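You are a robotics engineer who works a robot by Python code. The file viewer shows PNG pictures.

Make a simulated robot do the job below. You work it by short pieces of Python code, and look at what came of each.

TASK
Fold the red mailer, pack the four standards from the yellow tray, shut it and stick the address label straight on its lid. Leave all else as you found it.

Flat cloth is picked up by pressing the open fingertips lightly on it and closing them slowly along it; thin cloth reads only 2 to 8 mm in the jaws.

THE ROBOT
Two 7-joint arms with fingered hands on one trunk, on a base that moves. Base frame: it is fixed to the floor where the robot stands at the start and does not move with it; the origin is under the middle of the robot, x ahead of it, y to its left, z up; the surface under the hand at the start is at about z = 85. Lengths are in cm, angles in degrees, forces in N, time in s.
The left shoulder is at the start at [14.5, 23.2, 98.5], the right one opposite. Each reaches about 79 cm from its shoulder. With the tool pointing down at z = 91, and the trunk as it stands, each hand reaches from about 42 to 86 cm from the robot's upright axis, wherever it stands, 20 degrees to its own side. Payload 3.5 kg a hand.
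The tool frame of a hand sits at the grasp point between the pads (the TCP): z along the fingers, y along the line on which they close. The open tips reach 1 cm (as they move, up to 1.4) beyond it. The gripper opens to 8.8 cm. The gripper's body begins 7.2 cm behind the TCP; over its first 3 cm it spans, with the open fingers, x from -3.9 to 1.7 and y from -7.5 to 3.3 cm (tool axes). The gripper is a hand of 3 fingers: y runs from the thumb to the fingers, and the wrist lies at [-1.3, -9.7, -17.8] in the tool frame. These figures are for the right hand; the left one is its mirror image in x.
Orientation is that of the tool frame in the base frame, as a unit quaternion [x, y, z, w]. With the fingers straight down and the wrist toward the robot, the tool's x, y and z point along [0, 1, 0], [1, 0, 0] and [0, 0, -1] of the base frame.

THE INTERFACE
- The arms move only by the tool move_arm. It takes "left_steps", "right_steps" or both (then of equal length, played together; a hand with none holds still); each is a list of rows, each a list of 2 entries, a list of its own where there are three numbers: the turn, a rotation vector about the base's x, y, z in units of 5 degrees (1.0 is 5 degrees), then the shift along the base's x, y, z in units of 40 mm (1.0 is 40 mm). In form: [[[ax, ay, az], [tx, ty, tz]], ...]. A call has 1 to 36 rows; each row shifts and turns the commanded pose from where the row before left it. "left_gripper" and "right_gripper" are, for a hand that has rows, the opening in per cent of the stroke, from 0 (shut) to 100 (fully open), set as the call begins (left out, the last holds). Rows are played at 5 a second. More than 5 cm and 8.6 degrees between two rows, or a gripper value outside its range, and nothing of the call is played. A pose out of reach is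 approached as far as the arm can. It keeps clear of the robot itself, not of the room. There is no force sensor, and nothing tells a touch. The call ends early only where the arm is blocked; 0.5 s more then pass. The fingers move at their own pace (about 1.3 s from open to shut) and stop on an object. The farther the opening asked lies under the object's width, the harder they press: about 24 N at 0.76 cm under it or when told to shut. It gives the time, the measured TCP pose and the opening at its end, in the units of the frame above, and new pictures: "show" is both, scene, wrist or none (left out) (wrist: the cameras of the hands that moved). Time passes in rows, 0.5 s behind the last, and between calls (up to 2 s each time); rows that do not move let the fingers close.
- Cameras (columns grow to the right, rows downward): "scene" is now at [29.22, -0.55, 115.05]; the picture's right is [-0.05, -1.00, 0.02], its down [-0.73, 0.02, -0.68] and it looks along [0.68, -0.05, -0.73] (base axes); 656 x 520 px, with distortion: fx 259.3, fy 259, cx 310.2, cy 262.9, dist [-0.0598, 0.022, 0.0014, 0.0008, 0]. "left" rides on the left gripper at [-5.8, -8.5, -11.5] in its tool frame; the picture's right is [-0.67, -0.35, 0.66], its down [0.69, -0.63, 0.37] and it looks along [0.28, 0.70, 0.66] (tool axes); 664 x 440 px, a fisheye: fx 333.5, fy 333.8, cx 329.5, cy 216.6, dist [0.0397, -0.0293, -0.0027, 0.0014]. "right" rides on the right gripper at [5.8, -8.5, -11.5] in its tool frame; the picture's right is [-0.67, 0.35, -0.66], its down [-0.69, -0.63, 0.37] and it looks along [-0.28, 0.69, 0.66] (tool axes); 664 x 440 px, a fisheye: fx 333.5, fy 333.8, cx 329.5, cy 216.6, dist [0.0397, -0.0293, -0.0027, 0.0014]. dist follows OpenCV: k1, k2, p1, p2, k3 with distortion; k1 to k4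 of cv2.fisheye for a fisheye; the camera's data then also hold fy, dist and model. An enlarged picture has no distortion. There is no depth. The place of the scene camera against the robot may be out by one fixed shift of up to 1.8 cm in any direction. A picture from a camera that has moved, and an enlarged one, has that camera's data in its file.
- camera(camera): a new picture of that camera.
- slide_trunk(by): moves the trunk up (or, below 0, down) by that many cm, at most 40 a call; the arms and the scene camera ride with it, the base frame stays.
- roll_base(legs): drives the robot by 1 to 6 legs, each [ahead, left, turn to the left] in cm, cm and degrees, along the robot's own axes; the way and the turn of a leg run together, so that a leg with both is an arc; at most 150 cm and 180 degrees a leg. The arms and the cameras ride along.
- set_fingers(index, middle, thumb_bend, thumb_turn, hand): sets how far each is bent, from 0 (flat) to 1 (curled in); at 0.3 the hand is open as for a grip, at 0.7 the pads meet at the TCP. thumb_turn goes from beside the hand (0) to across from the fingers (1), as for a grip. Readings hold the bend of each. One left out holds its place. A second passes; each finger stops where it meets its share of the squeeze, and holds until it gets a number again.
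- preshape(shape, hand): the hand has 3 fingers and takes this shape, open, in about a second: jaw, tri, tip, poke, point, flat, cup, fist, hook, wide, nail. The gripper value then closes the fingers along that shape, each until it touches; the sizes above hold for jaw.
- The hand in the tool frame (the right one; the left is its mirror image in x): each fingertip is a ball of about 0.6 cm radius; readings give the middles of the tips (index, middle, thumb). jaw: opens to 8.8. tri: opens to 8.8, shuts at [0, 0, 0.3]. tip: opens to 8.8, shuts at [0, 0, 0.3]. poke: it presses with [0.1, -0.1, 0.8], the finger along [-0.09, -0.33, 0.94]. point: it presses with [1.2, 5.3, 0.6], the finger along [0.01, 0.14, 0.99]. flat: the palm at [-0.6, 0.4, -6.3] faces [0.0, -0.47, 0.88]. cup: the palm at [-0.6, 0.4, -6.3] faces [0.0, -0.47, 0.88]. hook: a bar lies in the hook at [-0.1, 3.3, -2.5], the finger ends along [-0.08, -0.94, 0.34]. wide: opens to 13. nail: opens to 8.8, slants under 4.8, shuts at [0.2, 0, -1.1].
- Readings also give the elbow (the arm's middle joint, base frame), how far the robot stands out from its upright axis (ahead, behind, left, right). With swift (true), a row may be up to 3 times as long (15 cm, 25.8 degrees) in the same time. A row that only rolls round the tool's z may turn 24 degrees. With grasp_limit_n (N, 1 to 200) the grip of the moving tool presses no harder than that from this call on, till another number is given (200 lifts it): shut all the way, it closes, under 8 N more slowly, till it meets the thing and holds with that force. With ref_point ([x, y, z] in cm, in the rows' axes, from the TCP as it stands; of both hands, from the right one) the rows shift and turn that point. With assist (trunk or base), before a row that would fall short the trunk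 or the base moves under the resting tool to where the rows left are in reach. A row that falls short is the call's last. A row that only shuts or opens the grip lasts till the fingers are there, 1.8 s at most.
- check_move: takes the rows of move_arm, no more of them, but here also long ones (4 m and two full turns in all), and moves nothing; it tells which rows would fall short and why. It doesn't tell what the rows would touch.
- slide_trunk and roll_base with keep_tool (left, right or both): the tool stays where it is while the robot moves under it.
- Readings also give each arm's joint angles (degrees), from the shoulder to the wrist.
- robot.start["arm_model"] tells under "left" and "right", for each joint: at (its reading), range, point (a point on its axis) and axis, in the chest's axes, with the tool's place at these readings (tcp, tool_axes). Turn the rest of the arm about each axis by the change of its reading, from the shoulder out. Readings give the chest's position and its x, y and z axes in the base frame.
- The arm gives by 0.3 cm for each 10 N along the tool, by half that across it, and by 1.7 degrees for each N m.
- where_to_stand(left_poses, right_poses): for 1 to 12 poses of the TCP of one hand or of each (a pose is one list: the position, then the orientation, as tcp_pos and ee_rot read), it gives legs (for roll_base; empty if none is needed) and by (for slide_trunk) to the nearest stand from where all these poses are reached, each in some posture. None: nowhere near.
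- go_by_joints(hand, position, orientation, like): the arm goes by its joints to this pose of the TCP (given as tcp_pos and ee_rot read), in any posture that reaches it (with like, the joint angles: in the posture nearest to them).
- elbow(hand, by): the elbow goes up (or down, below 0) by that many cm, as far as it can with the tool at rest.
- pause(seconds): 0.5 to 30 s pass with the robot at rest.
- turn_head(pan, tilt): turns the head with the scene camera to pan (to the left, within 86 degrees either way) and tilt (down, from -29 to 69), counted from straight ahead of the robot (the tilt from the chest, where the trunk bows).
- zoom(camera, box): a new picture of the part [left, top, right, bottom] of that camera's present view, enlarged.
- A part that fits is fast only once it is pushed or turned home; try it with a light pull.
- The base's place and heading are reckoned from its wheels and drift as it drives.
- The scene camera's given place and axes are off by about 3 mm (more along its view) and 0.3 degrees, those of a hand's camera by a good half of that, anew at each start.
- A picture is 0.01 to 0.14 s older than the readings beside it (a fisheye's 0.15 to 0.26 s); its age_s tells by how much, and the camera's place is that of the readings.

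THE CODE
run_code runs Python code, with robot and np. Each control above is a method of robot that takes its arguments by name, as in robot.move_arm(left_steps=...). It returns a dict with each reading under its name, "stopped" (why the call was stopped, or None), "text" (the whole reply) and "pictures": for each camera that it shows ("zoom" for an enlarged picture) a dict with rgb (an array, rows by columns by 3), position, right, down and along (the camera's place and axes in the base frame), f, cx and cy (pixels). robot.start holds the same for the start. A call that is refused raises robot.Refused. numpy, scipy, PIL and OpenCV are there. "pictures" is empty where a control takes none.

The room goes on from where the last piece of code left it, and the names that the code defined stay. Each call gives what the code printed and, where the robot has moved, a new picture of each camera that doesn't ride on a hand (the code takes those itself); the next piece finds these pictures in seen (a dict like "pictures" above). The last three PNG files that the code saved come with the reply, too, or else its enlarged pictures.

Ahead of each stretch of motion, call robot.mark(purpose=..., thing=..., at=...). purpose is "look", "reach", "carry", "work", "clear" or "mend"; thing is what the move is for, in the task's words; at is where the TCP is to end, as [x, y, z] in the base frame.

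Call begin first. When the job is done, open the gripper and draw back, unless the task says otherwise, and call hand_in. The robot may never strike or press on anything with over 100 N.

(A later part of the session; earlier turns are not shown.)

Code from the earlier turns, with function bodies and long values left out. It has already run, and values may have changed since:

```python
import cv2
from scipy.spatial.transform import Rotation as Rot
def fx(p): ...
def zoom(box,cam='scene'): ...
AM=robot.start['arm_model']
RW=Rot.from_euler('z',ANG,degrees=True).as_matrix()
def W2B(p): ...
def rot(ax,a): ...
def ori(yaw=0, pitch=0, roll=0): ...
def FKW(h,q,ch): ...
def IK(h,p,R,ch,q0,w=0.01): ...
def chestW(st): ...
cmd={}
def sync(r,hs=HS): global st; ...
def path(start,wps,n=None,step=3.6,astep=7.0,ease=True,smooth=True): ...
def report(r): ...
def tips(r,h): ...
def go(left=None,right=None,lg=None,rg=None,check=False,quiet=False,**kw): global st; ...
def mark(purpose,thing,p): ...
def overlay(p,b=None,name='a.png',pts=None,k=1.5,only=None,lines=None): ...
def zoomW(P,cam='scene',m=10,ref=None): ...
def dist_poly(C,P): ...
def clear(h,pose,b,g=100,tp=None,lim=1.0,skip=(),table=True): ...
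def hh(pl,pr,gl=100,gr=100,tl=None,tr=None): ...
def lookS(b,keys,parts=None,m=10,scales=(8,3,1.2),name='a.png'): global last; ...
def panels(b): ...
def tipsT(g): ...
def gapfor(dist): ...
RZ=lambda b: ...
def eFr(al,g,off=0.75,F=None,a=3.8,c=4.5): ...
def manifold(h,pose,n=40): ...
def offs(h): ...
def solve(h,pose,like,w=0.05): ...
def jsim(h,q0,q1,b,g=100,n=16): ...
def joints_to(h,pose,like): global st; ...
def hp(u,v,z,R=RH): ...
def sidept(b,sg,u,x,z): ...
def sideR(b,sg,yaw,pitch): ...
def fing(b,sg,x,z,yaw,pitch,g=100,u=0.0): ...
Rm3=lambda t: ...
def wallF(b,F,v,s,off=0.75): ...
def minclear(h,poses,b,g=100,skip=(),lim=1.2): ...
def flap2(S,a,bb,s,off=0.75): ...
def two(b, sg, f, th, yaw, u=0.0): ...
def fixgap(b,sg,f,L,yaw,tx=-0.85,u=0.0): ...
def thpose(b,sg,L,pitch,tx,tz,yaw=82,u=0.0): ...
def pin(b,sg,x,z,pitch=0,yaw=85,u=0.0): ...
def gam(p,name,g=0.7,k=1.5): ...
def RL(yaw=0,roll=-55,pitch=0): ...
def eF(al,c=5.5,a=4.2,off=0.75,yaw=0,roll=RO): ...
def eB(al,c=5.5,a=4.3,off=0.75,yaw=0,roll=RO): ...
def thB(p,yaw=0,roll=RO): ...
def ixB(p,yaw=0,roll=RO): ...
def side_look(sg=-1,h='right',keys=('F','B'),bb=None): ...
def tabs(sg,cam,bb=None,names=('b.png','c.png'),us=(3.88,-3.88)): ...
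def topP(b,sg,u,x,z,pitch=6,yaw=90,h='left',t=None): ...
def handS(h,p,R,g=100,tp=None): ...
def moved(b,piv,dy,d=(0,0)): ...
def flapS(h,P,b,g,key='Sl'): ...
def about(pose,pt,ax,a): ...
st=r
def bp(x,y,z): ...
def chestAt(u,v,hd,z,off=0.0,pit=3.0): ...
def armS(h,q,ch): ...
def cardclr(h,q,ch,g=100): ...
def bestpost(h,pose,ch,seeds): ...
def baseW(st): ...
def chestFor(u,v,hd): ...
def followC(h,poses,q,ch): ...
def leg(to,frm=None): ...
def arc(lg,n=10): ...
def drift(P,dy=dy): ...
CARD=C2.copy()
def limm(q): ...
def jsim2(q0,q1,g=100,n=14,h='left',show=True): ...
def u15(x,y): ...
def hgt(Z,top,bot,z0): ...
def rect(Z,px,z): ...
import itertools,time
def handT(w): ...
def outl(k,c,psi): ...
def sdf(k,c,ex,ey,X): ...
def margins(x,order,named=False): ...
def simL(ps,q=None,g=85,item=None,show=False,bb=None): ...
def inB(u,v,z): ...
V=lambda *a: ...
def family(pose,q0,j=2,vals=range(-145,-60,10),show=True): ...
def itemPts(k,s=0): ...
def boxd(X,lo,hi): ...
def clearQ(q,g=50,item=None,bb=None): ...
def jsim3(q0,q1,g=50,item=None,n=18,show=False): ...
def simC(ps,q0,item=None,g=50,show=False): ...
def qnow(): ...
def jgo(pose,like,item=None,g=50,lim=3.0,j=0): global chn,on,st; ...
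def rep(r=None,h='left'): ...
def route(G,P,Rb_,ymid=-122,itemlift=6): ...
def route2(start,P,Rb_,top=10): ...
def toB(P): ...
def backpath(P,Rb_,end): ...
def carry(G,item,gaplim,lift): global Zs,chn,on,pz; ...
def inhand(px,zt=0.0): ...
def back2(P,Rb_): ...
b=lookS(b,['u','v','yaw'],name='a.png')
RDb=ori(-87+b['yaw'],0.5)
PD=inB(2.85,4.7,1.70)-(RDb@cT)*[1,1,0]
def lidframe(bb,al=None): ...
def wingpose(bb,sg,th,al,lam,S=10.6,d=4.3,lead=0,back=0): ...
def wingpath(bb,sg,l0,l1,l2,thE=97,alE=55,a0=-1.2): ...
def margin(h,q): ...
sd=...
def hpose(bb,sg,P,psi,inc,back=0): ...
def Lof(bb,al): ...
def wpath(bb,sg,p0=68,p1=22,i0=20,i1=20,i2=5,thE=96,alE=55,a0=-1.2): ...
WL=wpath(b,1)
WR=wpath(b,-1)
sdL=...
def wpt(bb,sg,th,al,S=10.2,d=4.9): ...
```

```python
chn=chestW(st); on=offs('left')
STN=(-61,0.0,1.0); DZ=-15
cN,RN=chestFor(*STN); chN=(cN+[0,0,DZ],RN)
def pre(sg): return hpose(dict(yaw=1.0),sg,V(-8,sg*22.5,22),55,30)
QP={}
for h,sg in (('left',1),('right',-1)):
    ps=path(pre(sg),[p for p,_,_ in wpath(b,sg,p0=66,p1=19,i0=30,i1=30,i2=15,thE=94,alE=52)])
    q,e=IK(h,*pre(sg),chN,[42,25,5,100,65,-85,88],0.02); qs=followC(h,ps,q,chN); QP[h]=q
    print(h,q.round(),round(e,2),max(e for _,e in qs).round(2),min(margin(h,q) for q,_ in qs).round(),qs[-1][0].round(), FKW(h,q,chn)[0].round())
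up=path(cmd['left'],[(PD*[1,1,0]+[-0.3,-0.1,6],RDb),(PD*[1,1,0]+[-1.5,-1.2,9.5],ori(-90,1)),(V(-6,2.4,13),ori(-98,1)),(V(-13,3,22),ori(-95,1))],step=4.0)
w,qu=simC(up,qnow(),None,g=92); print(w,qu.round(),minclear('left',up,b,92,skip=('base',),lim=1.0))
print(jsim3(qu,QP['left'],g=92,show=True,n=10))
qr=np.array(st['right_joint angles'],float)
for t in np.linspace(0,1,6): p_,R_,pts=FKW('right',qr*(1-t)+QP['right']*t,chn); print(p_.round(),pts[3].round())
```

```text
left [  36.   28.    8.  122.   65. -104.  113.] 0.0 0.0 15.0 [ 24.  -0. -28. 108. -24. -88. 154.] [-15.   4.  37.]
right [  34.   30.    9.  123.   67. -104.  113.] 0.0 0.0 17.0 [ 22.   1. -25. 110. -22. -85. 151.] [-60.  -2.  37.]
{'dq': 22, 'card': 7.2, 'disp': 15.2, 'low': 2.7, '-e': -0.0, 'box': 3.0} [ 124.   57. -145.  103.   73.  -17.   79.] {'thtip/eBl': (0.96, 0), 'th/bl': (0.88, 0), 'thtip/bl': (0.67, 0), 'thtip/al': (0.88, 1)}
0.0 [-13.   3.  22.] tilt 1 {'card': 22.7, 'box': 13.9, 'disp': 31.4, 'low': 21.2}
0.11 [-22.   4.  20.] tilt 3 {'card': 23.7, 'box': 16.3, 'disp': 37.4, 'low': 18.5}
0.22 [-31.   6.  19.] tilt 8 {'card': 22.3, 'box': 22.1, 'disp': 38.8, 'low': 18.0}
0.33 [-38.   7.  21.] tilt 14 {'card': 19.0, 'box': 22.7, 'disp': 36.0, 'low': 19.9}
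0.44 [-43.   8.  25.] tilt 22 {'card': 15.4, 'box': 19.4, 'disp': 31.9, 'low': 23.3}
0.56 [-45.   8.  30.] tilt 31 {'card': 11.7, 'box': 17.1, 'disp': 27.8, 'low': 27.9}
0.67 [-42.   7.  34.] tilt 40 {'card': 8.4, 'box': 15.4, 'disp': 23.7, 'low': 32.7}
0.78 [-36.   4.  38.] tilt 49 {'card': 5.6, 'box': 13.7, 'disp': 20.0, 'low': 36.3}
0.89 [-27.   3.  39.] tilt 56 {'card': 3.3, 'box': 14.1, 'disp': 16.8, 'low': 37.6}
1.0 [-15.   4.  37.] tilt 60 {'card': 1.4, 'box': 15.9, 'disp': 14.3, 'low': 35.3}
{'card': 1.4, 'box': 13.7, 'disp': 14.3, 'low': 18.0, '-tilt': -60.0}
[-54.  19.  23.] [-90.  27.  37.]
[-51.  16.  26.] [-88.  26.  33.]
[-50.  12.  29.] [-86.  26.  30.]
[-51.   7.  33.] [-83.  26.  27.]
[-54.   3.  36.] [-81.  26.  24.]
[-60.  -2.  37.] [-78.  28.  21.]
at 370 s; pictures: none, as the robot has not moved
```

```python
up=path(cmd['left'],[(PD*[1,1,0]+[-0.3,-0.1,6],RDb),(PD*[1,1,0]+[-1.5,-1.2,9.5],ori(-90,1)),(V(-5,2.6,12),ori(-102,1)),(V(-9,3,18),ori(-116,1)),(V(-16,4,30),ori(-121,1))],step=4.0)
w,qu=simC(up,qnow(),None,g=92); print(w,qu.round()); go(left=up,check=True)
lg=leg(STN); print(lg)
for (u,v,hd) in arc(lg,10):
    c=chestFor(u,v,hd); p_,R_,pts=FKW('left',qu,c); pr_,_,ptr=FKW('right',qr,c)
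    print(round(u),round(v),round(hd),'L',p_.round(),'card',round(cardclr('left',qu,c,92),1),'lid',min(clear('left',(p_,R_),b,92,lim=40).values()),'R',pr_.round(),ptr[3].round(),min(clear('right',(pr_,_),b,70,lim=90).values()))
c=chestFor(*STN); 
for t in np.linspace(0,1,9):
    q=qu*(1-t)+QP['left']*t; p_,R_,pts=FKW('left',q,c); print(p_.round(),'elb',pts[3].round(),round(cardclr('left',q,c,92),1))
```

```text
{'dq': 12, 'card': 7.2, 'disp': 15.3, 'low': 2.7, '-e': -0.0, 'box': 2.9} [ 133.   61. -145.   99.  -30.   23.  144.]
11 rows: every row is in reach
left fingertips at the last pose, as now bent (base frame): [[32.9, 3.5, 115.3], [33.6, 2.3, 115.4], [39.8, 7.9, 115.2]]
[23.8, -56.9, 83.2]
-49 50 -74 L [-14.   5.  30.] card 26.7 lid 9.0 R [-54.  15.  23.] [-90.  17.  37.] 9.0
-53 46 -66 L [-13.   7.  30.] card 25.9 lid 9.0 R [-53.  10.  23.] [-90.   7.  37.] 9.0
-57 41 -57 L [-11.   8.  30.] card 24.3 lid 9.0 R [-52.   6.  23.] [-88.  -2.  37.] 9.0
-60 36 -49 L [-10.  10.  30.] card 22.7 lid 9.0 R [-50.   2.  23.] [-84. -12.  37.] 9.0
-63 30 -41 L [-9. 12. 30.] card 21.3 lid 9.0 R [-47.  -2.  23.] [-79. -20.  37.] 9.0
-64 24 -32 L [-8. 13. 30.] card 20.2 lid 9.0 R [-44.  -6.  23.] [-73. -28.  37.] 9.0
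-65 18 -24 L [-8. 15. 30.] card 19.3 lid 9.0 R [-41.  -9.  23.] [-66. -35.  37.] 9.0
-64 12 -16 L [-8. 18. 30.] card 18.7 lid 9.0 R [-37. -11.  23.] [-58. -41.  37.] 9.0
-63 6 -7 L [-8. 20. 30.] card 17.5 lid 9.0 R [-33. -13.  23.] [-49. -45.  37.] 9.0
-61 0 1 L [-9. 22. 30.] card 15.7 lid 9.0 R [-28. -14.  23.] [-40. -49.  37.] 9.0
[-9. 22. 30.] elb [-39.  38.  62.] 15.6
[-8.  8. 30.] elb [-35.  37.  59.] 24.3
[-10.  -2.  33.] elb [-32.  36.  54.] 29.5
[-11.  -8.  37.] elb [-30.  35.  49.] 32.8
[-11.  -9.  42.] elb [-29.  35.  43.] 32.8
[-9. -6. 45.] elb [-30.  35.  37.] 31.1
[-7.  2. 46.] elb [-32.  36.  31.] 29.6
[-6. 12. 43.] elb [-35.  36.  26.] 24.7
[-8. 23. 37.] elb [-40.  36.  21.] 15.4
at 370 s; pictures: scene
```

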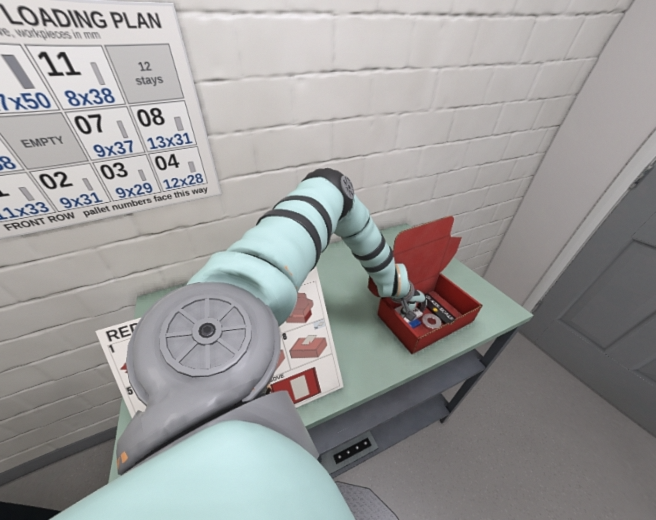

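```python
mark('clear','dot target standard',up[-1][0])
go(left=[cmd['left']],lg=92,quiet=True); rep()
assert st['left_finger_gap']>7.7
go(left=up,quiet=True); rep()
b=lookS(b,['u','v','yaw'],name='a.png'); gam(last[0],'a.png',0.8,1.5)
mark('look','floor before driving to the mailer',cmd['left'][0])
r=robot.turn_head(pan=0,tilt=42); st=r; p=fx(r['pictures']['scene'])
circ=lambda u,v: [[u+30*np.cos(a),v+30*np.sin(a),-85.6] for a in np.linspace(0,6.29,24)]
overlay(p,b,'b.png',k=1.5,lines=[circ(-61,0),circ(-65,18)])
```

```text
left [-1.13  4.77  1.71] err [ 0.04 -0.03  0.01] gap 8.06 q [  85.   58. -133.   82.   14.  -16.  126.] elb [ 2. 31. 43.] t 371.1 None
   left [-16.08   4.01  29.88] err [-0.08  0.01 -0.12] gap 8.06 q [ 135.   60. -148.  100.  -24.   21.  140.] elb [-4. 36. 63.] t 373.9 None
fit {'u': -2.68, 'v': -0.07, 'yaw': 1.47} med px 1.18
at 376 s; pictures: scene, a.png, b.png
```

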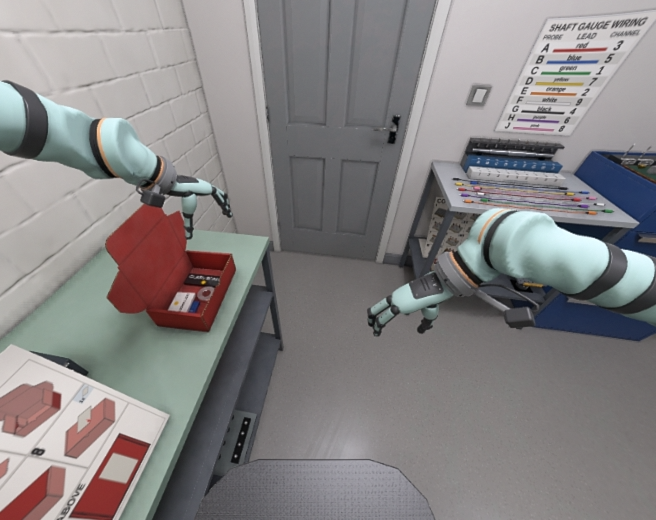

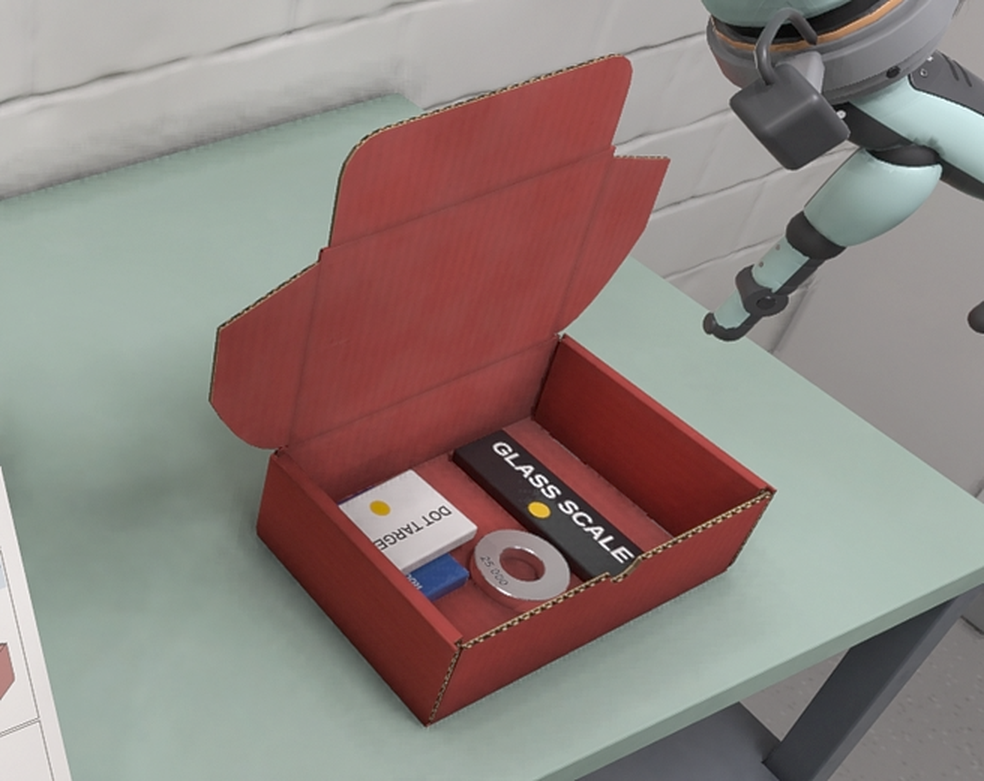

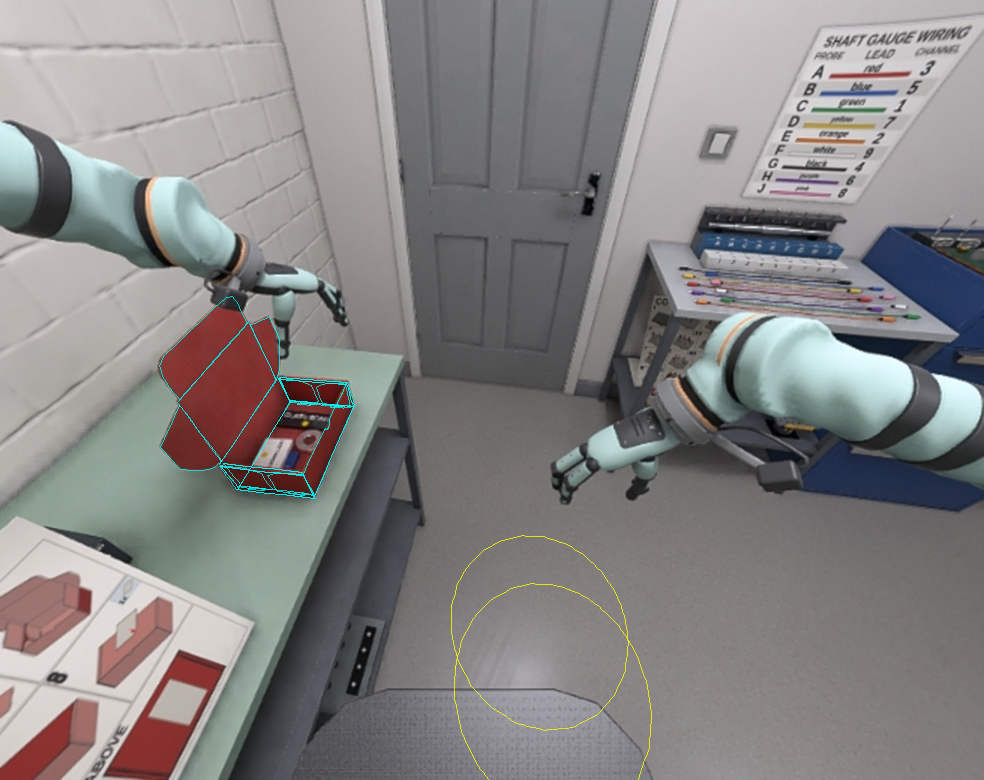

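```python
Zc=zoomW(CARD*1.0+0,m=0) if False else zoom([0,340,180,520]); gam(Zc,'c.png',1.0,1.5)
B_pre=dict(b); CARD_pre=CARD.copy()
LAB_pre=np.array([[11.13,28.75,7.36],[11.34,36.07,7.22],[22.75,35.75,7.1],[22.55,28.43,7.1]])
mark('reach','mailer wings',pre(1)[0])
lg=leg(STN); r=robot.roll_base(legs=[lg]); sync(r); print(r.get('stopped'),baseW(st))
p=fx(r['pictures']['scene']); overlay(p,b,'a.png',k=1.5,lines=[np.vstack([CARD,CARD[:1]])])
```

```text
None (np.float64(-61.42131274855854), np.float64(0.6916991389095639), 2.4800000000000004)
at 380 s; pictures: scene, c.png, a.png
```

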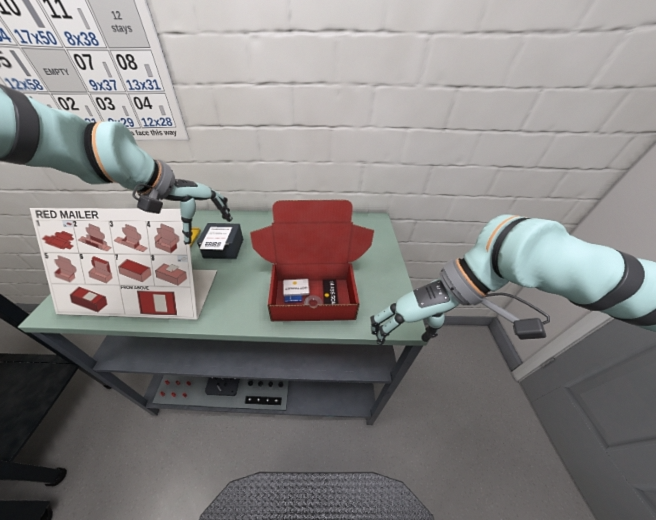

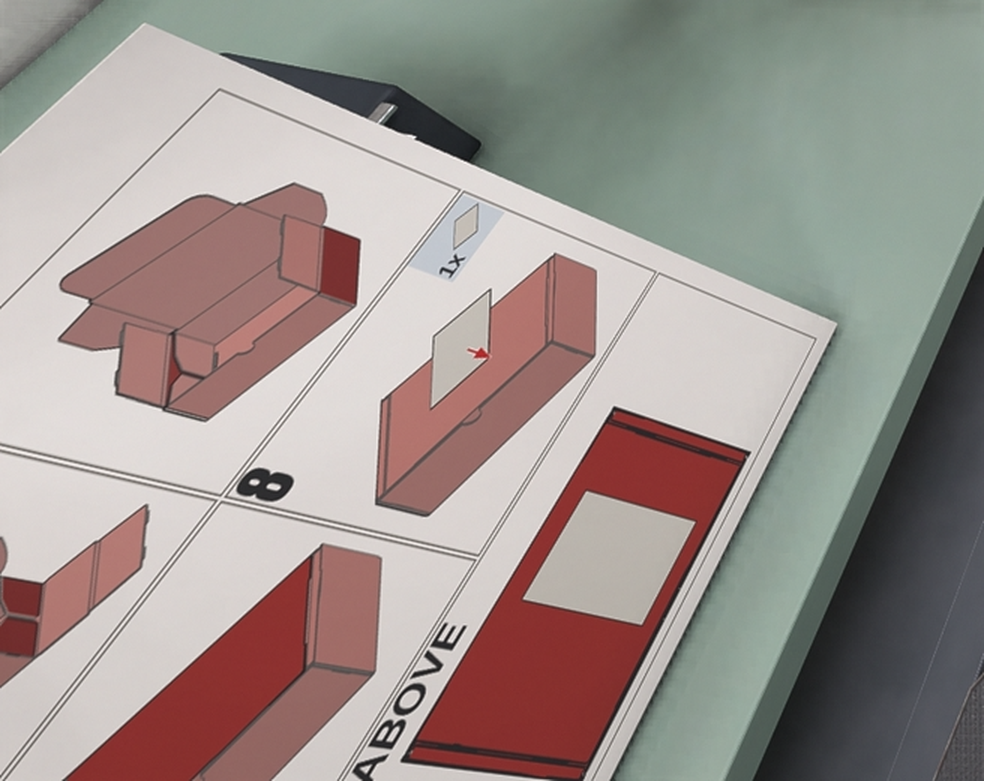

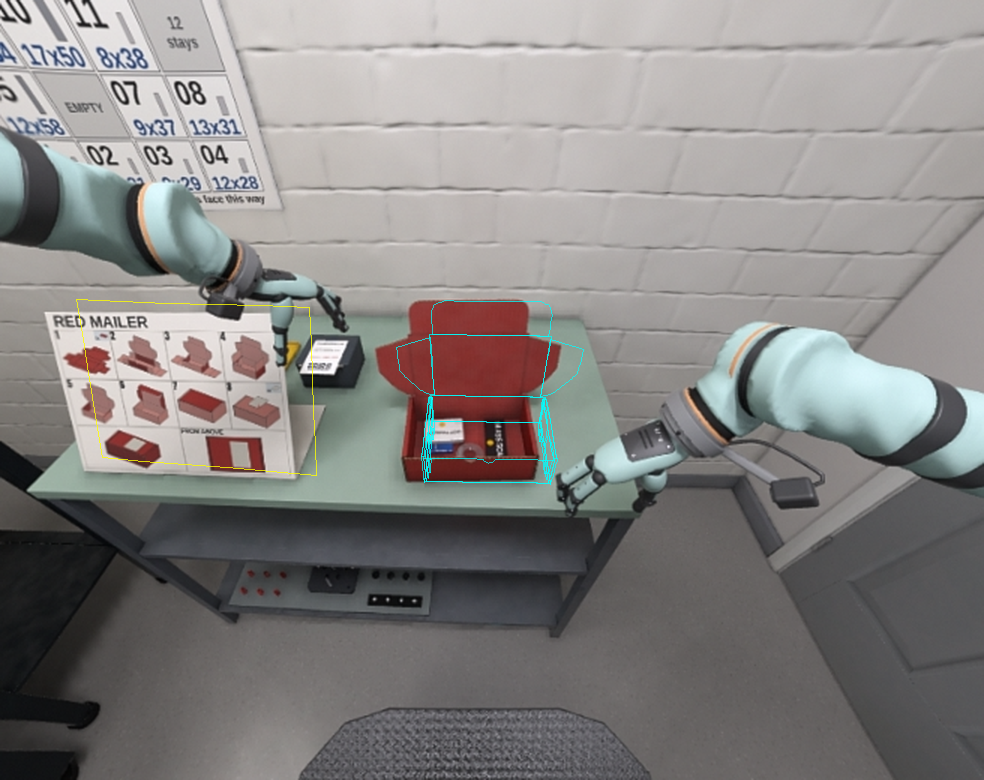

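```python
b=lookS(dict(b,v=b['v']+3.4),['u','v','yaw'],m=20,scales=(16,6,2,1.2),name='a.png')
b=lookS(b,['u','v','yaw','L'],name='a.png')
def drift2(P,b0,b1):
    P=np.array(P,float); return (P-[b0['u'],b0['v'],0])@rot('z',b1['yaw']-b0['yaw']).T+[b1['u'],b1['v'],0]
CARD=drift2(CARD_pre,B_pre,b); LAB=drift2(LAB_pre,B_pre,b); print(CARD,LAB)
Zc=zoom([110,275,200,325]); gam(Zc,'c.png',1.0,1.5)
Zd=zoom([170,205,260,300]); overlay(Zd,None,'b.png',lines=[np.vstack([CARD,CARD[:1]]),np.vstack([LAB,LAB[:1]])])
```

```text
fit {'u': -2.53, 'v': 3.37, 'yaw': 3.87} med px 1.17
fit {'u': -2.55, 'v': 3.36, 'yaw': 3.84, 'L': 1.48} med px 1.21
[[-11.2   34.68  -0.4 ]
 [  5.    34.75  25.6 ]
 [  4.8   79.45  25.6 ]
 [-11.4   79.38  -0.4 ]] [[10.05 32.73  7.36]
 [ 9.95 40.05  7.22]
 [21.37 40.21  7.1 ]
 [21.47 32.89  7.1 ]]
at 380 s; pictures: a.png, c.png, b.png
```

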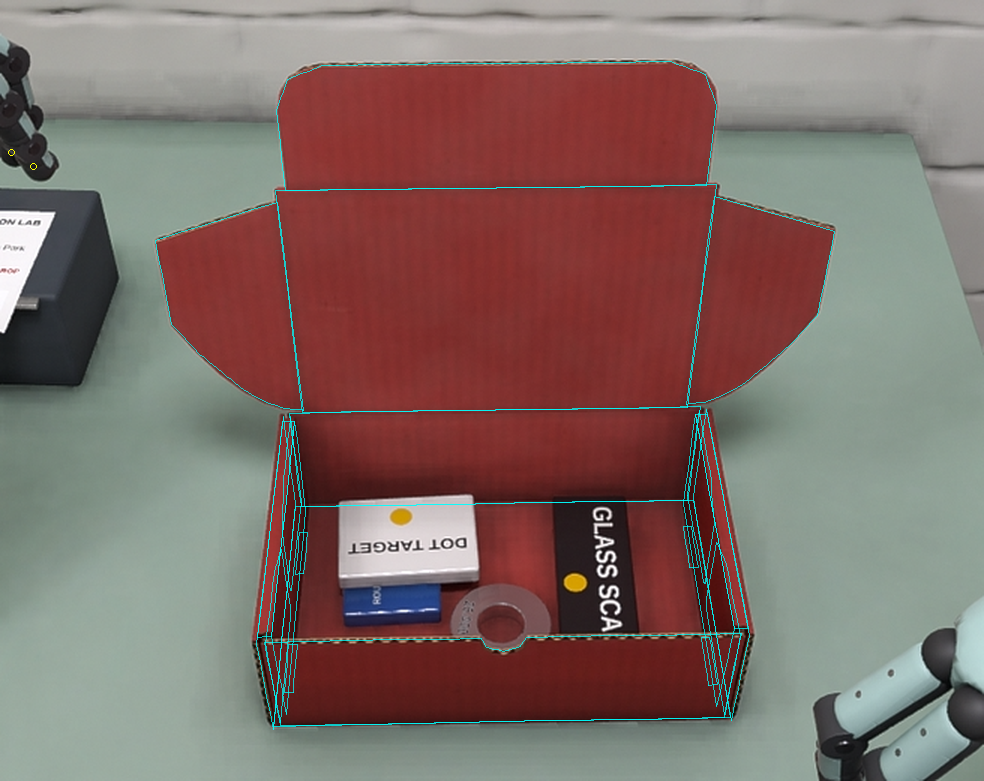

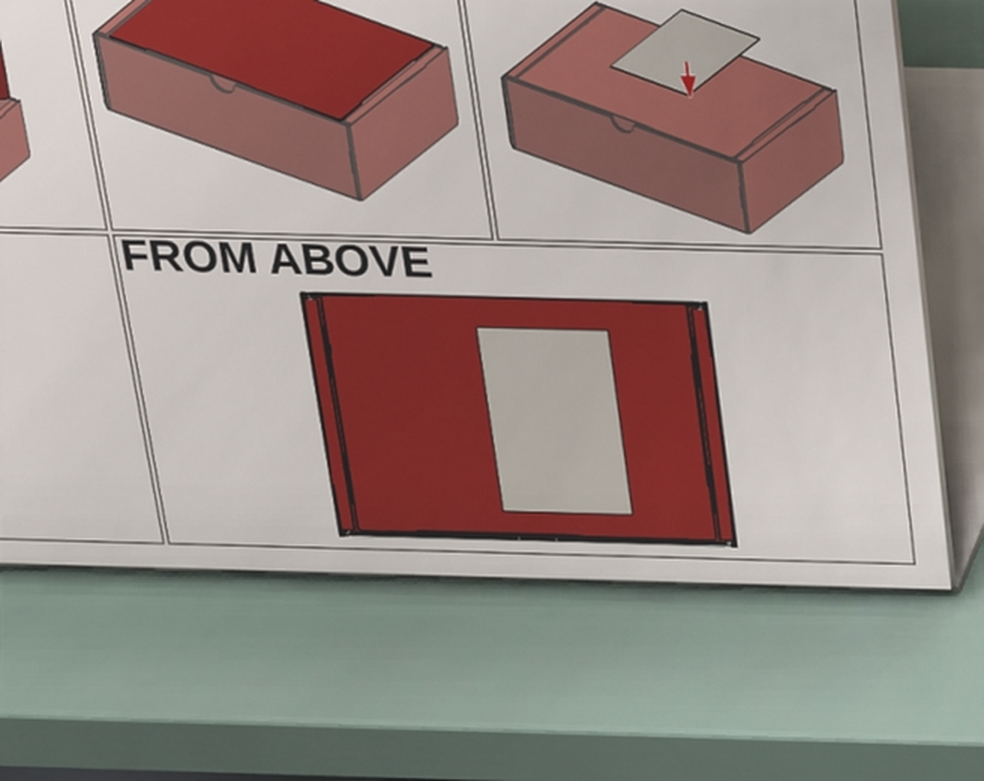

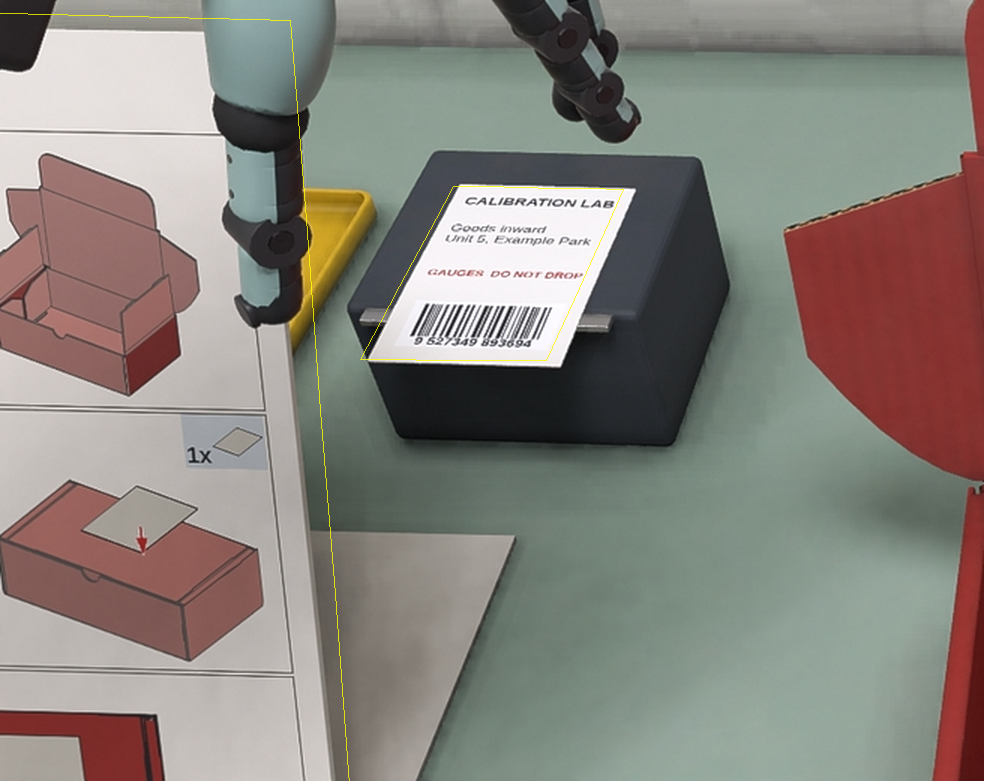

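```python
Hm=cv2.getPerspectiveTransform(np.float32([(301,292),(707,302),(736,547),(339,535)]),np.float32([(7.6,11.6),(7.6,-11.6),(-7.48,-11.6),(-7.48,11.6)]))
Lq=cv2.perspectiveTransform(np.float32([[(476,327),(608,330),(633,514),(503,511)]]),Hm)[0]; print(Lq,Lq.mean(0))
TAB=dict(u0=-15.3,v0=-27.0,z=-0.42)
def pre(sg): return hpose(b,sg,inB(-3,sg*22,21.5),58,30)
chn=chestW(st); chN=(chn[0]+[0,0,DZ],chn[1]); QP={}
for h,sg in (('left',1),('right',-1)):
    ps=path(pre(sg),[p for p,_,_ in wpath(b,sg,p0=66,p1=19,i0=30,i1=30,i2=15,thE=94,alE=52)])
    q,e=IK(h,*pre(sg),chN,[42,25,5,100,65,-85,88],0.02); qs=followC(h,ps,q,chN); QP[h]=q
    print(h,q.round(),round(e,2),max(e for _,e in qs).round(2),min(margin(h,q) for q,_ in qs).round(),qs[-1][0].round(), 'card',min(cardclr(h,q,chN,40) for q,_ in qs).round(1))
    q0=np.array(st[h+'_joint angles'],float); jsim(h,q0,q,b,90,n=8)
```

```text
[[ 5.73  1.79]
 [ 5.75 -5.76]
 [-5.59 -5.84]
 [-5.64  1.73]] [ 0.06 -2.02]
left [  37.   27.    8.  117.   64. -100.  107.] 0.0 0.0 16.0 [ 24.  -0. -27. 108. -24. -88. 154.] card 3.4
0.0 [-9. 24. 30.] idx/F 9.0 hh 32.9 wrist [-17.  31.  48.] minu -21.0
0.14 [-8.  9. 30.] th/base 9.0 hh 22.9 wrist [-17.  22.  44.] minu -21.0
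0.29 [-10.  -2.  33.] idx/F 9.0 hh 15.0 wrist [-19.  14.  42.] minu -23.0
0.43 [-10.  -7.  38.] th/F 9.0 hh 12.3 wrist [-21.  10.  43.] minu -24.0
0.57 [-9. -6. 43.] idx/L 9.0 hh 13.9 wrist [-23.   9.  45.] minu -24.0
0.71 [-7.  1. 45.] idx/L 9.0 hh 20.0 wrist [-23.  14.  48.] minu -23.0
0.86 [-5. 12. 43.] idx/L 9.0 hh 26.6 wrist [-23.  22.  48.] minu -22.0
1.0 [-7. 25. 37.] idx/L 9.0 hh 33.3 wrist [-24.  33.  44.] minu -24.0
right [ 38.  29.   8. 113.  66. -97. 103.] 0.0 0.0 17.0 [ 24.   1. -25. 109. -22. -84. 150.] card 36.7
0.0 [-28. -12.  23.] idx/base 9.0 hh 33.0 wrist [-26. -22.  41.] minu -33.0
0.14 [-24. -10.  25.] idx/base 9.0 hh 29.8 wrist [-25. -21.  42.] minu -32.0
0.29 [-21.  -9.  28.] idx/base 9.0 hh 27.0 wrist [-25. -21.  44.] minu -30.0
0.43 [-17.  -9.  30.] idx/F 9.0 hh 25.7 wrist [-24. -22.  45.] minu -28.0
0.57 [-13. -10.  33.] idx/F 9.0 hh 26.5 wrist [-23. -23.  46.] minu -26.0
0.71 [-10. -12.  35.] idx/F 9.0 hh 29.8 wrist [-22. -24.  46.] minu -23.0
0.86 [ -7. -15.  37.] th/F 9.0 hh 33.6 wrist [-21. -26.  46.] minu -21.0
1.0 [ -4. -19.  37.] idx/L 9.0 hh 36.2 wrist [-20. -29.  44.] minu -20.0
at 380 s; pictures: none, as the robot has not moved
```

```python
mark('reach','mailer wings',pre(1)[0])
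for h,sg in (('left',1),('right',-1)):
    P,R=pre(sg); mark('reach','mailer wings',P)
    r=robot.go_by_joints(hand=h,position=W2B(P-[0,0,DZ]).tolist(),orientation=Rot.from_matrix(RW@R).as_quat().tolist(),like=[float(x) for x in QP[h]])
    st=r; cmd[h]=(P-[0,0,DZ],R); rep(r,h)
r=robot.slide_trunk(by=DZ); sync(r); report(r)
b=lookS(b,['u','v','yaw','L'],m=25,name='a.png')
```

```text
left [-7.12 25.25 36.66] err [ 0.06 -0.07  0.01] gap 8.06 q [ 51.  77. -38. 118.  59. -56. 137.] elb [-45.  52.  40.] t 382.7 None
   right [ -4.15 -19.1   36.7 ] err [ 0.04 -0.08  0.05] gap 6.06 q [ 51.  77. -38. 115.  63. -51. 129.] elb [-41. -49.  40.] t 385.1 None
left tcp [-7.25 25.32 21.89] err [0. 0. 0.] aerr [0. 0. 0.] gap 8.06 bend [0.33, 0.33, 0.32, 0.98] elbow [-43.  53.  22.] q [ 45.  78. -18. 128.  65. -66. 138.]
    tips [[-3.22, 27.64, 22.13], [-3.56, 28.24, 20.85], [-11.09, 22.4, 21.81]]
right tcp [ -4.44 -19.11  21.87] err [0. 0. 0.] aerr [0. 0. 0.] gap 6.06 bend [0.42, 0.42, 0.43, 0.99] elbow [-39. -50.  22.] q [ 44.  79. -18. 125.  66. -60. 131.]
    tips [[-0.9, -20.36, 22.09], [-1.28, -21.04, 20.95], [-7.6, -17.24, 21.71]]
t 387.4 chest [-58.38   0.89  25.43]
fit {'u': -2.55, 'v': 3.36, 'yaw': 3.91, 'L': 1.88} med px 0.79
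at 387 s; pictures: scene, a.png
```

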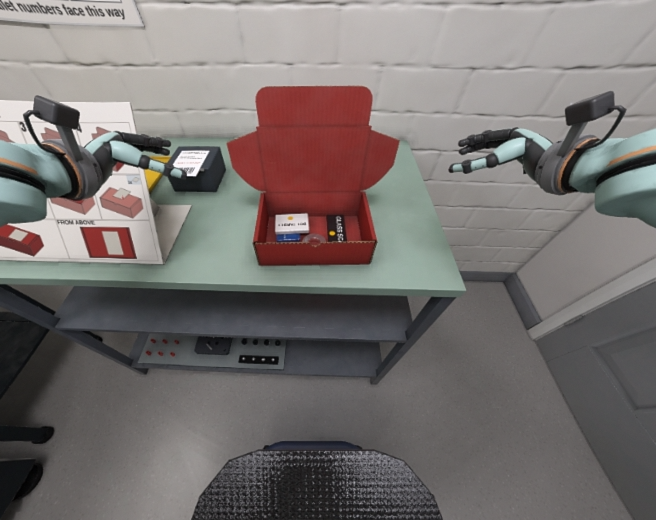

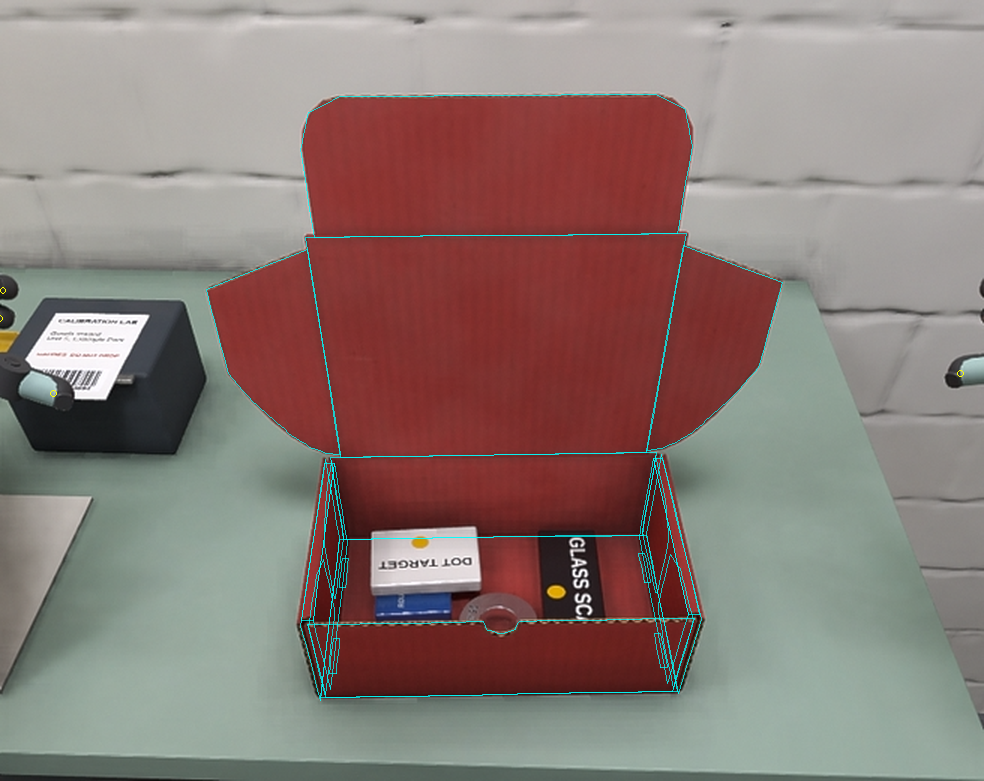

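```python
chn=chestW(st)
def qof(h): return np.array(st[h+'_joint angles'],float)
def simH(h,ps,show=0):
    o=offs(h); qs=followC(h,[(p-o,R) for p,R in ps],qof(h),chestW(st)); Q=np.array([qof(h)]+[q for q,_ in qs])
    print(h,len(ps),'err',round(max(e for _,e in qs),2),'margin',round(min(margin(h,q) for q,_ in qs)),'dq',np.abs(np.diff(Q,axis=0)).max().round(),'card',round(min(cardclr(h,q,chestW(st),40) for q,_ in qs),1),'end',Q[-1].round())
    if show:
        for i in range(0,len(ps),show): print('   ',i,ps[i][0].round(1),Q[i+1].round(),FKW(h,Q[i+1],chestW(st))[2][3].round())
    return Q
a0=lidframe(b)[4]; PSs={}
for h,sg in (('left',1),('right',-1)):
    W_=[p for p,_,_ in wpath(b,sg,p0=66,p1=19,i0=30,i1=30,i2=15,thE=94,alE=52,a0=a0)]
    PSs[h]=path(cmd[h],W_[:3])+W_[3:]; simH(h,PSs[h],show=2)
go(left=PSs['left'],right=PSs['right'],check=True)
```

```text
left 20 err 0.0 margin 2 dq 12.0 card 3.8 end [  35.   13.  -37.  119.   -9. -110.  170.]
    0 [-5.2 25.3 21.8] [ 48.  76. -20. 123.  66. -64. 132.] [-42.  52.  21.]
    2 [ 0.7 24.4 20.7] [ 55.  67. -26. 108.  70. -57. 115.] [-38.  50.  19.]
    4 [ 3.5 20.6 18. ] [ 58.  58. -30. 102.  63. -57. 114.] [-35.  46.  17.]
    6 [ 3.1 19.2 17.3] [ 57.  54. -30. 106.  54. -65. 126.] [-34.  45.  15.]
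    8 [ 1.3 18.3 17.3] [ 57.  48. -30. 114.  46. -87. 146.] [-33.  43.  13.]
    10 [-0.  16.7 17.3] [  58.   38.  -31.  116.   43. -110.  162.] [-31.  39.  11.]
    12 [-0.6 14.7 17.3] [  58.   23.  -29.  113.   36. -130.  170.] [-30.  32.   8.]
    14 [-2.1 13.6 16.5] [  55.   14.  -29.  113.   23. -134.  170.] [-32.  27.   5.]
    16 [-4.6 13.4 14.1] [  47.   13.  -32.  118.   12. -127.  170.] [-35.  28.   2.]
    18 [-6.4 13.3 11.1] [  39.   13.  -36.  120.   -2. -117.  170.] [-39.  29.  -0.]
right 20 err 0.0 margin 2 dq 13.0 card 36.4 end [  35.   17.  -37.  120.   -6. -108.  170.]
    0 [ -2.3 -19.   21.8] [ 48.  77. -21. 120.  69. -58. 125.] [-38. -49.  22.]
    2 [  3.6 -17.2  20.7] [ 57.  67. -27. 103.  74. -54. 107.] [-33. -46.  20.]
    4 [  5.8 -12.9  18. ] [ 60.  58. -31.  98.  67. -54. 107.] [-30. -42.  17.]
    6 [  5.2 -11.6  17.3] [ 58.  54. -30. 103.  57. -62. 121.] [-30. -41.  16.]
    8 [  3.3 -10.9  17.3] [ 57.  49. -29. 112.  47. -82. 142.] [-29. -39.  14.]
    10 [ 1.8 -9.5 17.3] [  58.   40.  -31.  115.   43. -105.  158.] [-28. -35.  12.]
    12 [ 1.  -7.6 17.3] [  60.   27.  -31.  113.   38. -126.  170.] [-27. -29.   9.]
    14 [-0.7 -6.7 16.5] [  55.   17.  -29.  113.   26. -131.  170.] [-29. -25.   6.]
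    16 [-3.2 -6.9 14.1] [  47.   17.  -33.  119.   15. -125.  170.] [-32. -26.   3.]
    18 [-5.  -7.  11.1] [  39.   17.  -36.  121.    1. -115.  170.] [-36. -27.   0.]
20 rows: every row is in reach
left fingertips at the last pose, as now bent (base frame): [[51.7, 13.8, 95.2], [51.5, 14.1, 93.7], [45.7, 6.5, 94.7]]
right fingertips at the last pose, as now bent (base frame): [[42.6, -12.5, 95.2], [42.2, -12.5, 93.8], [42.3, -5.1, 94.8]]
at 387 s; pictures: scene
```

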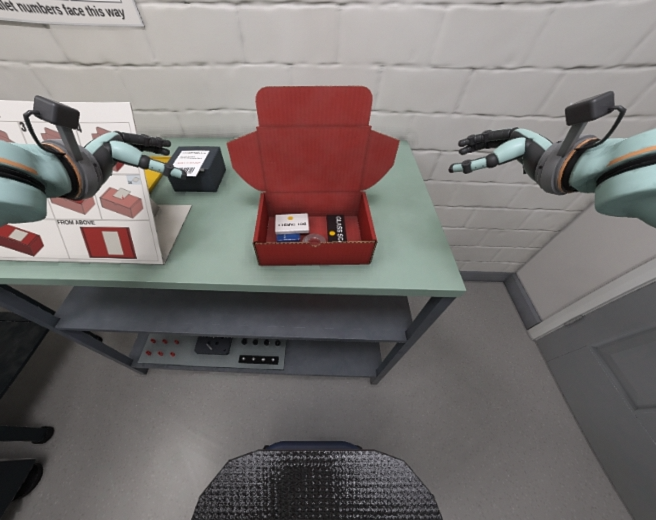

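```python
AP={}
for h,sg in (('left',1),('right',-1)):
    G=lambda k: hpose(b,sg,wpt(b,sg,0,a0),66,30,k)
    AP[h]=path(cmd[h],[G(6),G(3),G(0)],n=7); print(minclear(h,AP[h],b,45,lim=1.5))
mark('reach','mailer wings',AP['right'][-1][0])
go(left=AP['left'],right=AP['right'],lg=45,rg=45,quiet=True); rep(); rep(h='right')
b=lookS(b,['u','v','yaw','L','Wl','Wr'],m=15,name='a.png')
for h,nm in (('left','b.png'),('right','c.png')):
    Z=zoomW([cmd[h][0]+d for d in ([-4,-4,-4],[4,4,4],[-4,4,4],[4,-4,-4],[4,4,-4],[-4,-4,4])],cam=h,m=5); overlay(Z,b,nm,tips(st,h),k=1.2)
```

```text
{'idxtip/Wl': (1.41, 5), 'midtip/Wl': (1.47, 5)}
{'idxtip/Wr': (1.41, 5), 'midtip/Wr': (1.47, 5)}
   left [ 4.28 19.38 16.96] err [ 0.17 -0.01 -0.31] gap 3.91 q [ 58.  55. -31. 101.  60. -56. 114.] elb [-34.  46.  16.] t 389.9 None
   right [  6.3  -11.54  16.94] err [ 0.07  0.07 -0.33] gap 3.98 q [ 60.  55. -32.  97.  64. -53. 109.] elb [-30. -41.  17.] t 389.9 None
fit {'u': -2.57, 'v': 3.39, 'yaw': 3.63, 'L': 2.02, 'Wl': 1.06, 'Wr': -2.79} med px 0.92
at 390 s; pictures: scene, a.png, b.png, c.png
```

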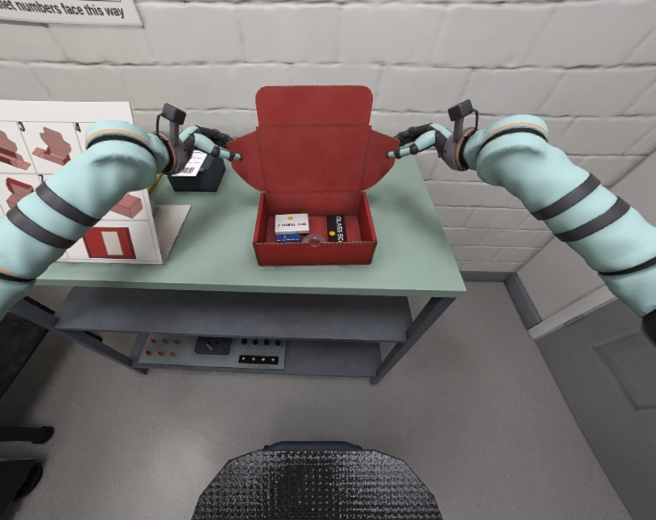

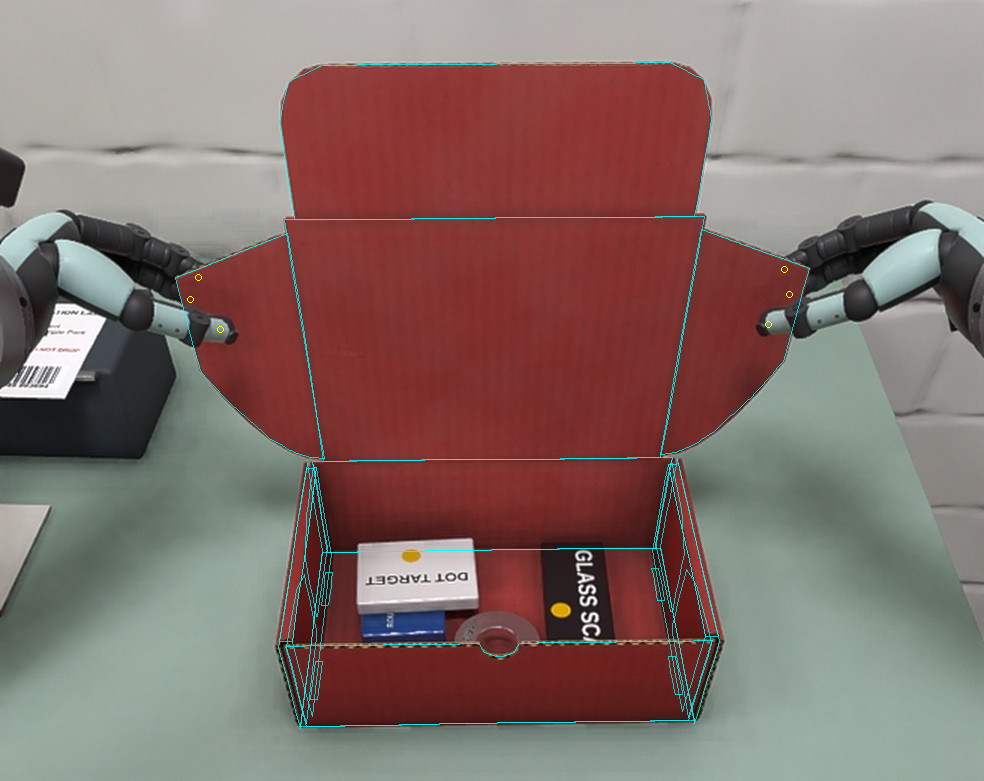

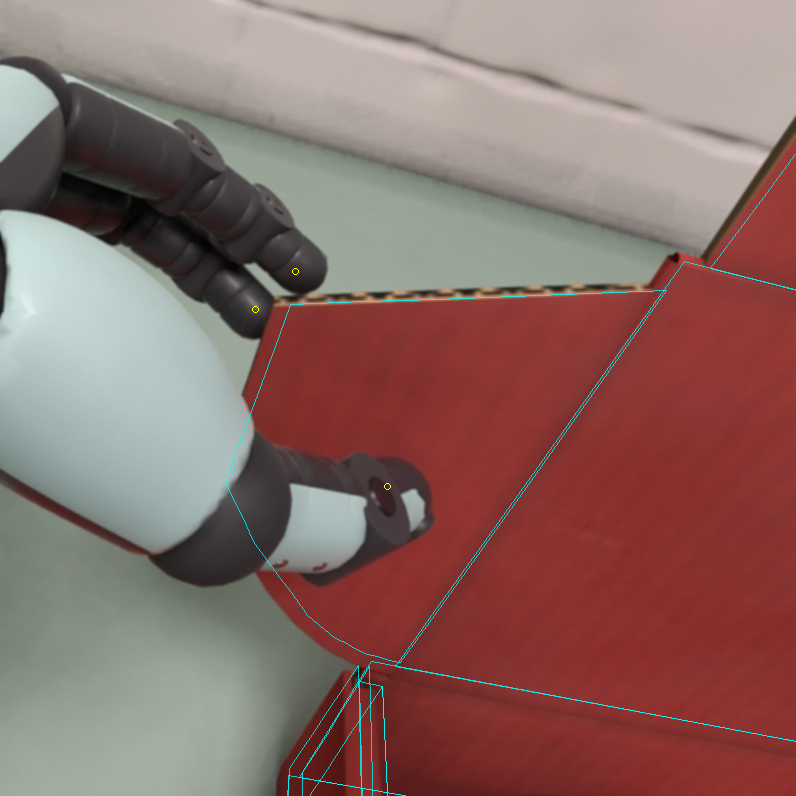

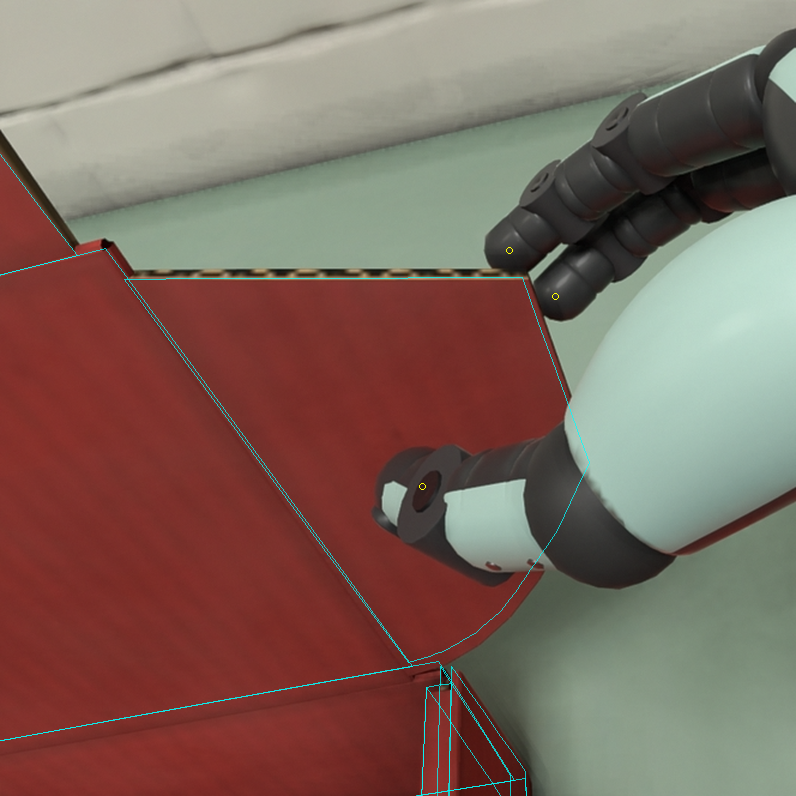

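```python
b.update(Wl=0,Wr=0,yaw=3.8,L=1.8); a0=lidframe(b)[4]; DW=4.7
G={h:hpose(b,sg,wpt(b,sg,0,a0,d=DW),66,30) for h,sg in (('left',1),('right',-1))}
mark('work','mailer wings',G['right'][0])
go(left=[G['left']]*2,right=[G['right']]*2,lg=0,rg=0,grasp_limit_n=22,quiet=True); rep(); rep(h='right')
if max(st['left_finger_gap'],st['right_finger_gap'])>0.7:
    go(left=[G['left']]*3,right=[G['right']]*3,quiet=True); rep(); rep(h='right')
b=lookS(b,['u','v','yaw','L','Wl','Wr'],m=15,name='a.png')
print(toB(tips(st,'left')),toB(tips(st,'right')))
for h,nm in (('left','b.png'),('right','c.png')):
    Z=zoomW([cmd[h][0]+d for d in ([-4,-4,-4],[4,4,4],[-4,4,4],[4,-4,-4],[4,4,-4],[-4,-4,4])],cam=h,m=5); overlay(Z,b,nm,tips(st,h),k=1.2)
```

```text
left [ 4.22 19.3  16.92] err [ 0.06  0.09 -0.35] gap 2.19 q [ 59.  55. -31. 101.  60. -56. 115.] elb [-34.  45.  16.] t 390.8 None
   right [  6.37 -11.34  17.03] err [ 0.18  0.05 -0.24] gap 2.32 q [ 60.  55. -32.  98.  64. -53. 109.] elb [-29. -41.  17.] t 390.8 None
   left [ 4.35 19.19 16.94] err [ 0.2  -0.03 -0.33] gap 0.04 q [ 59.  55. -31. 101.  60. -56. 115.] elb [-34.  45.  16.] t 392.1 None
   right [  6.39 -11.28  17.  ] err [ 0.2   0.12 -0.27] gap 0.03 q [ 60.  55. -32.  98.  64. -53. 109.] elb [-29. -41.  17.] t 392.1 None
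fit {'u': -2.52, 'v': 3.4, 'yaw': 3.6, 'L': 2.35, 'Wl': 6.12, 'Wr': 3.72} med px 0.94
[[ 8.26 14.93 17.27]
 [ 8.3  15.68 16.01]
 [ 7.29 14.78 16.83]] [[  8.25 -14.73  17.38]
 [  8.29 -15.7   15.89]
 [  7.32 -14.76  16.87]]
at 392 s; pictures: scene, a.png, b.png, c.png
```

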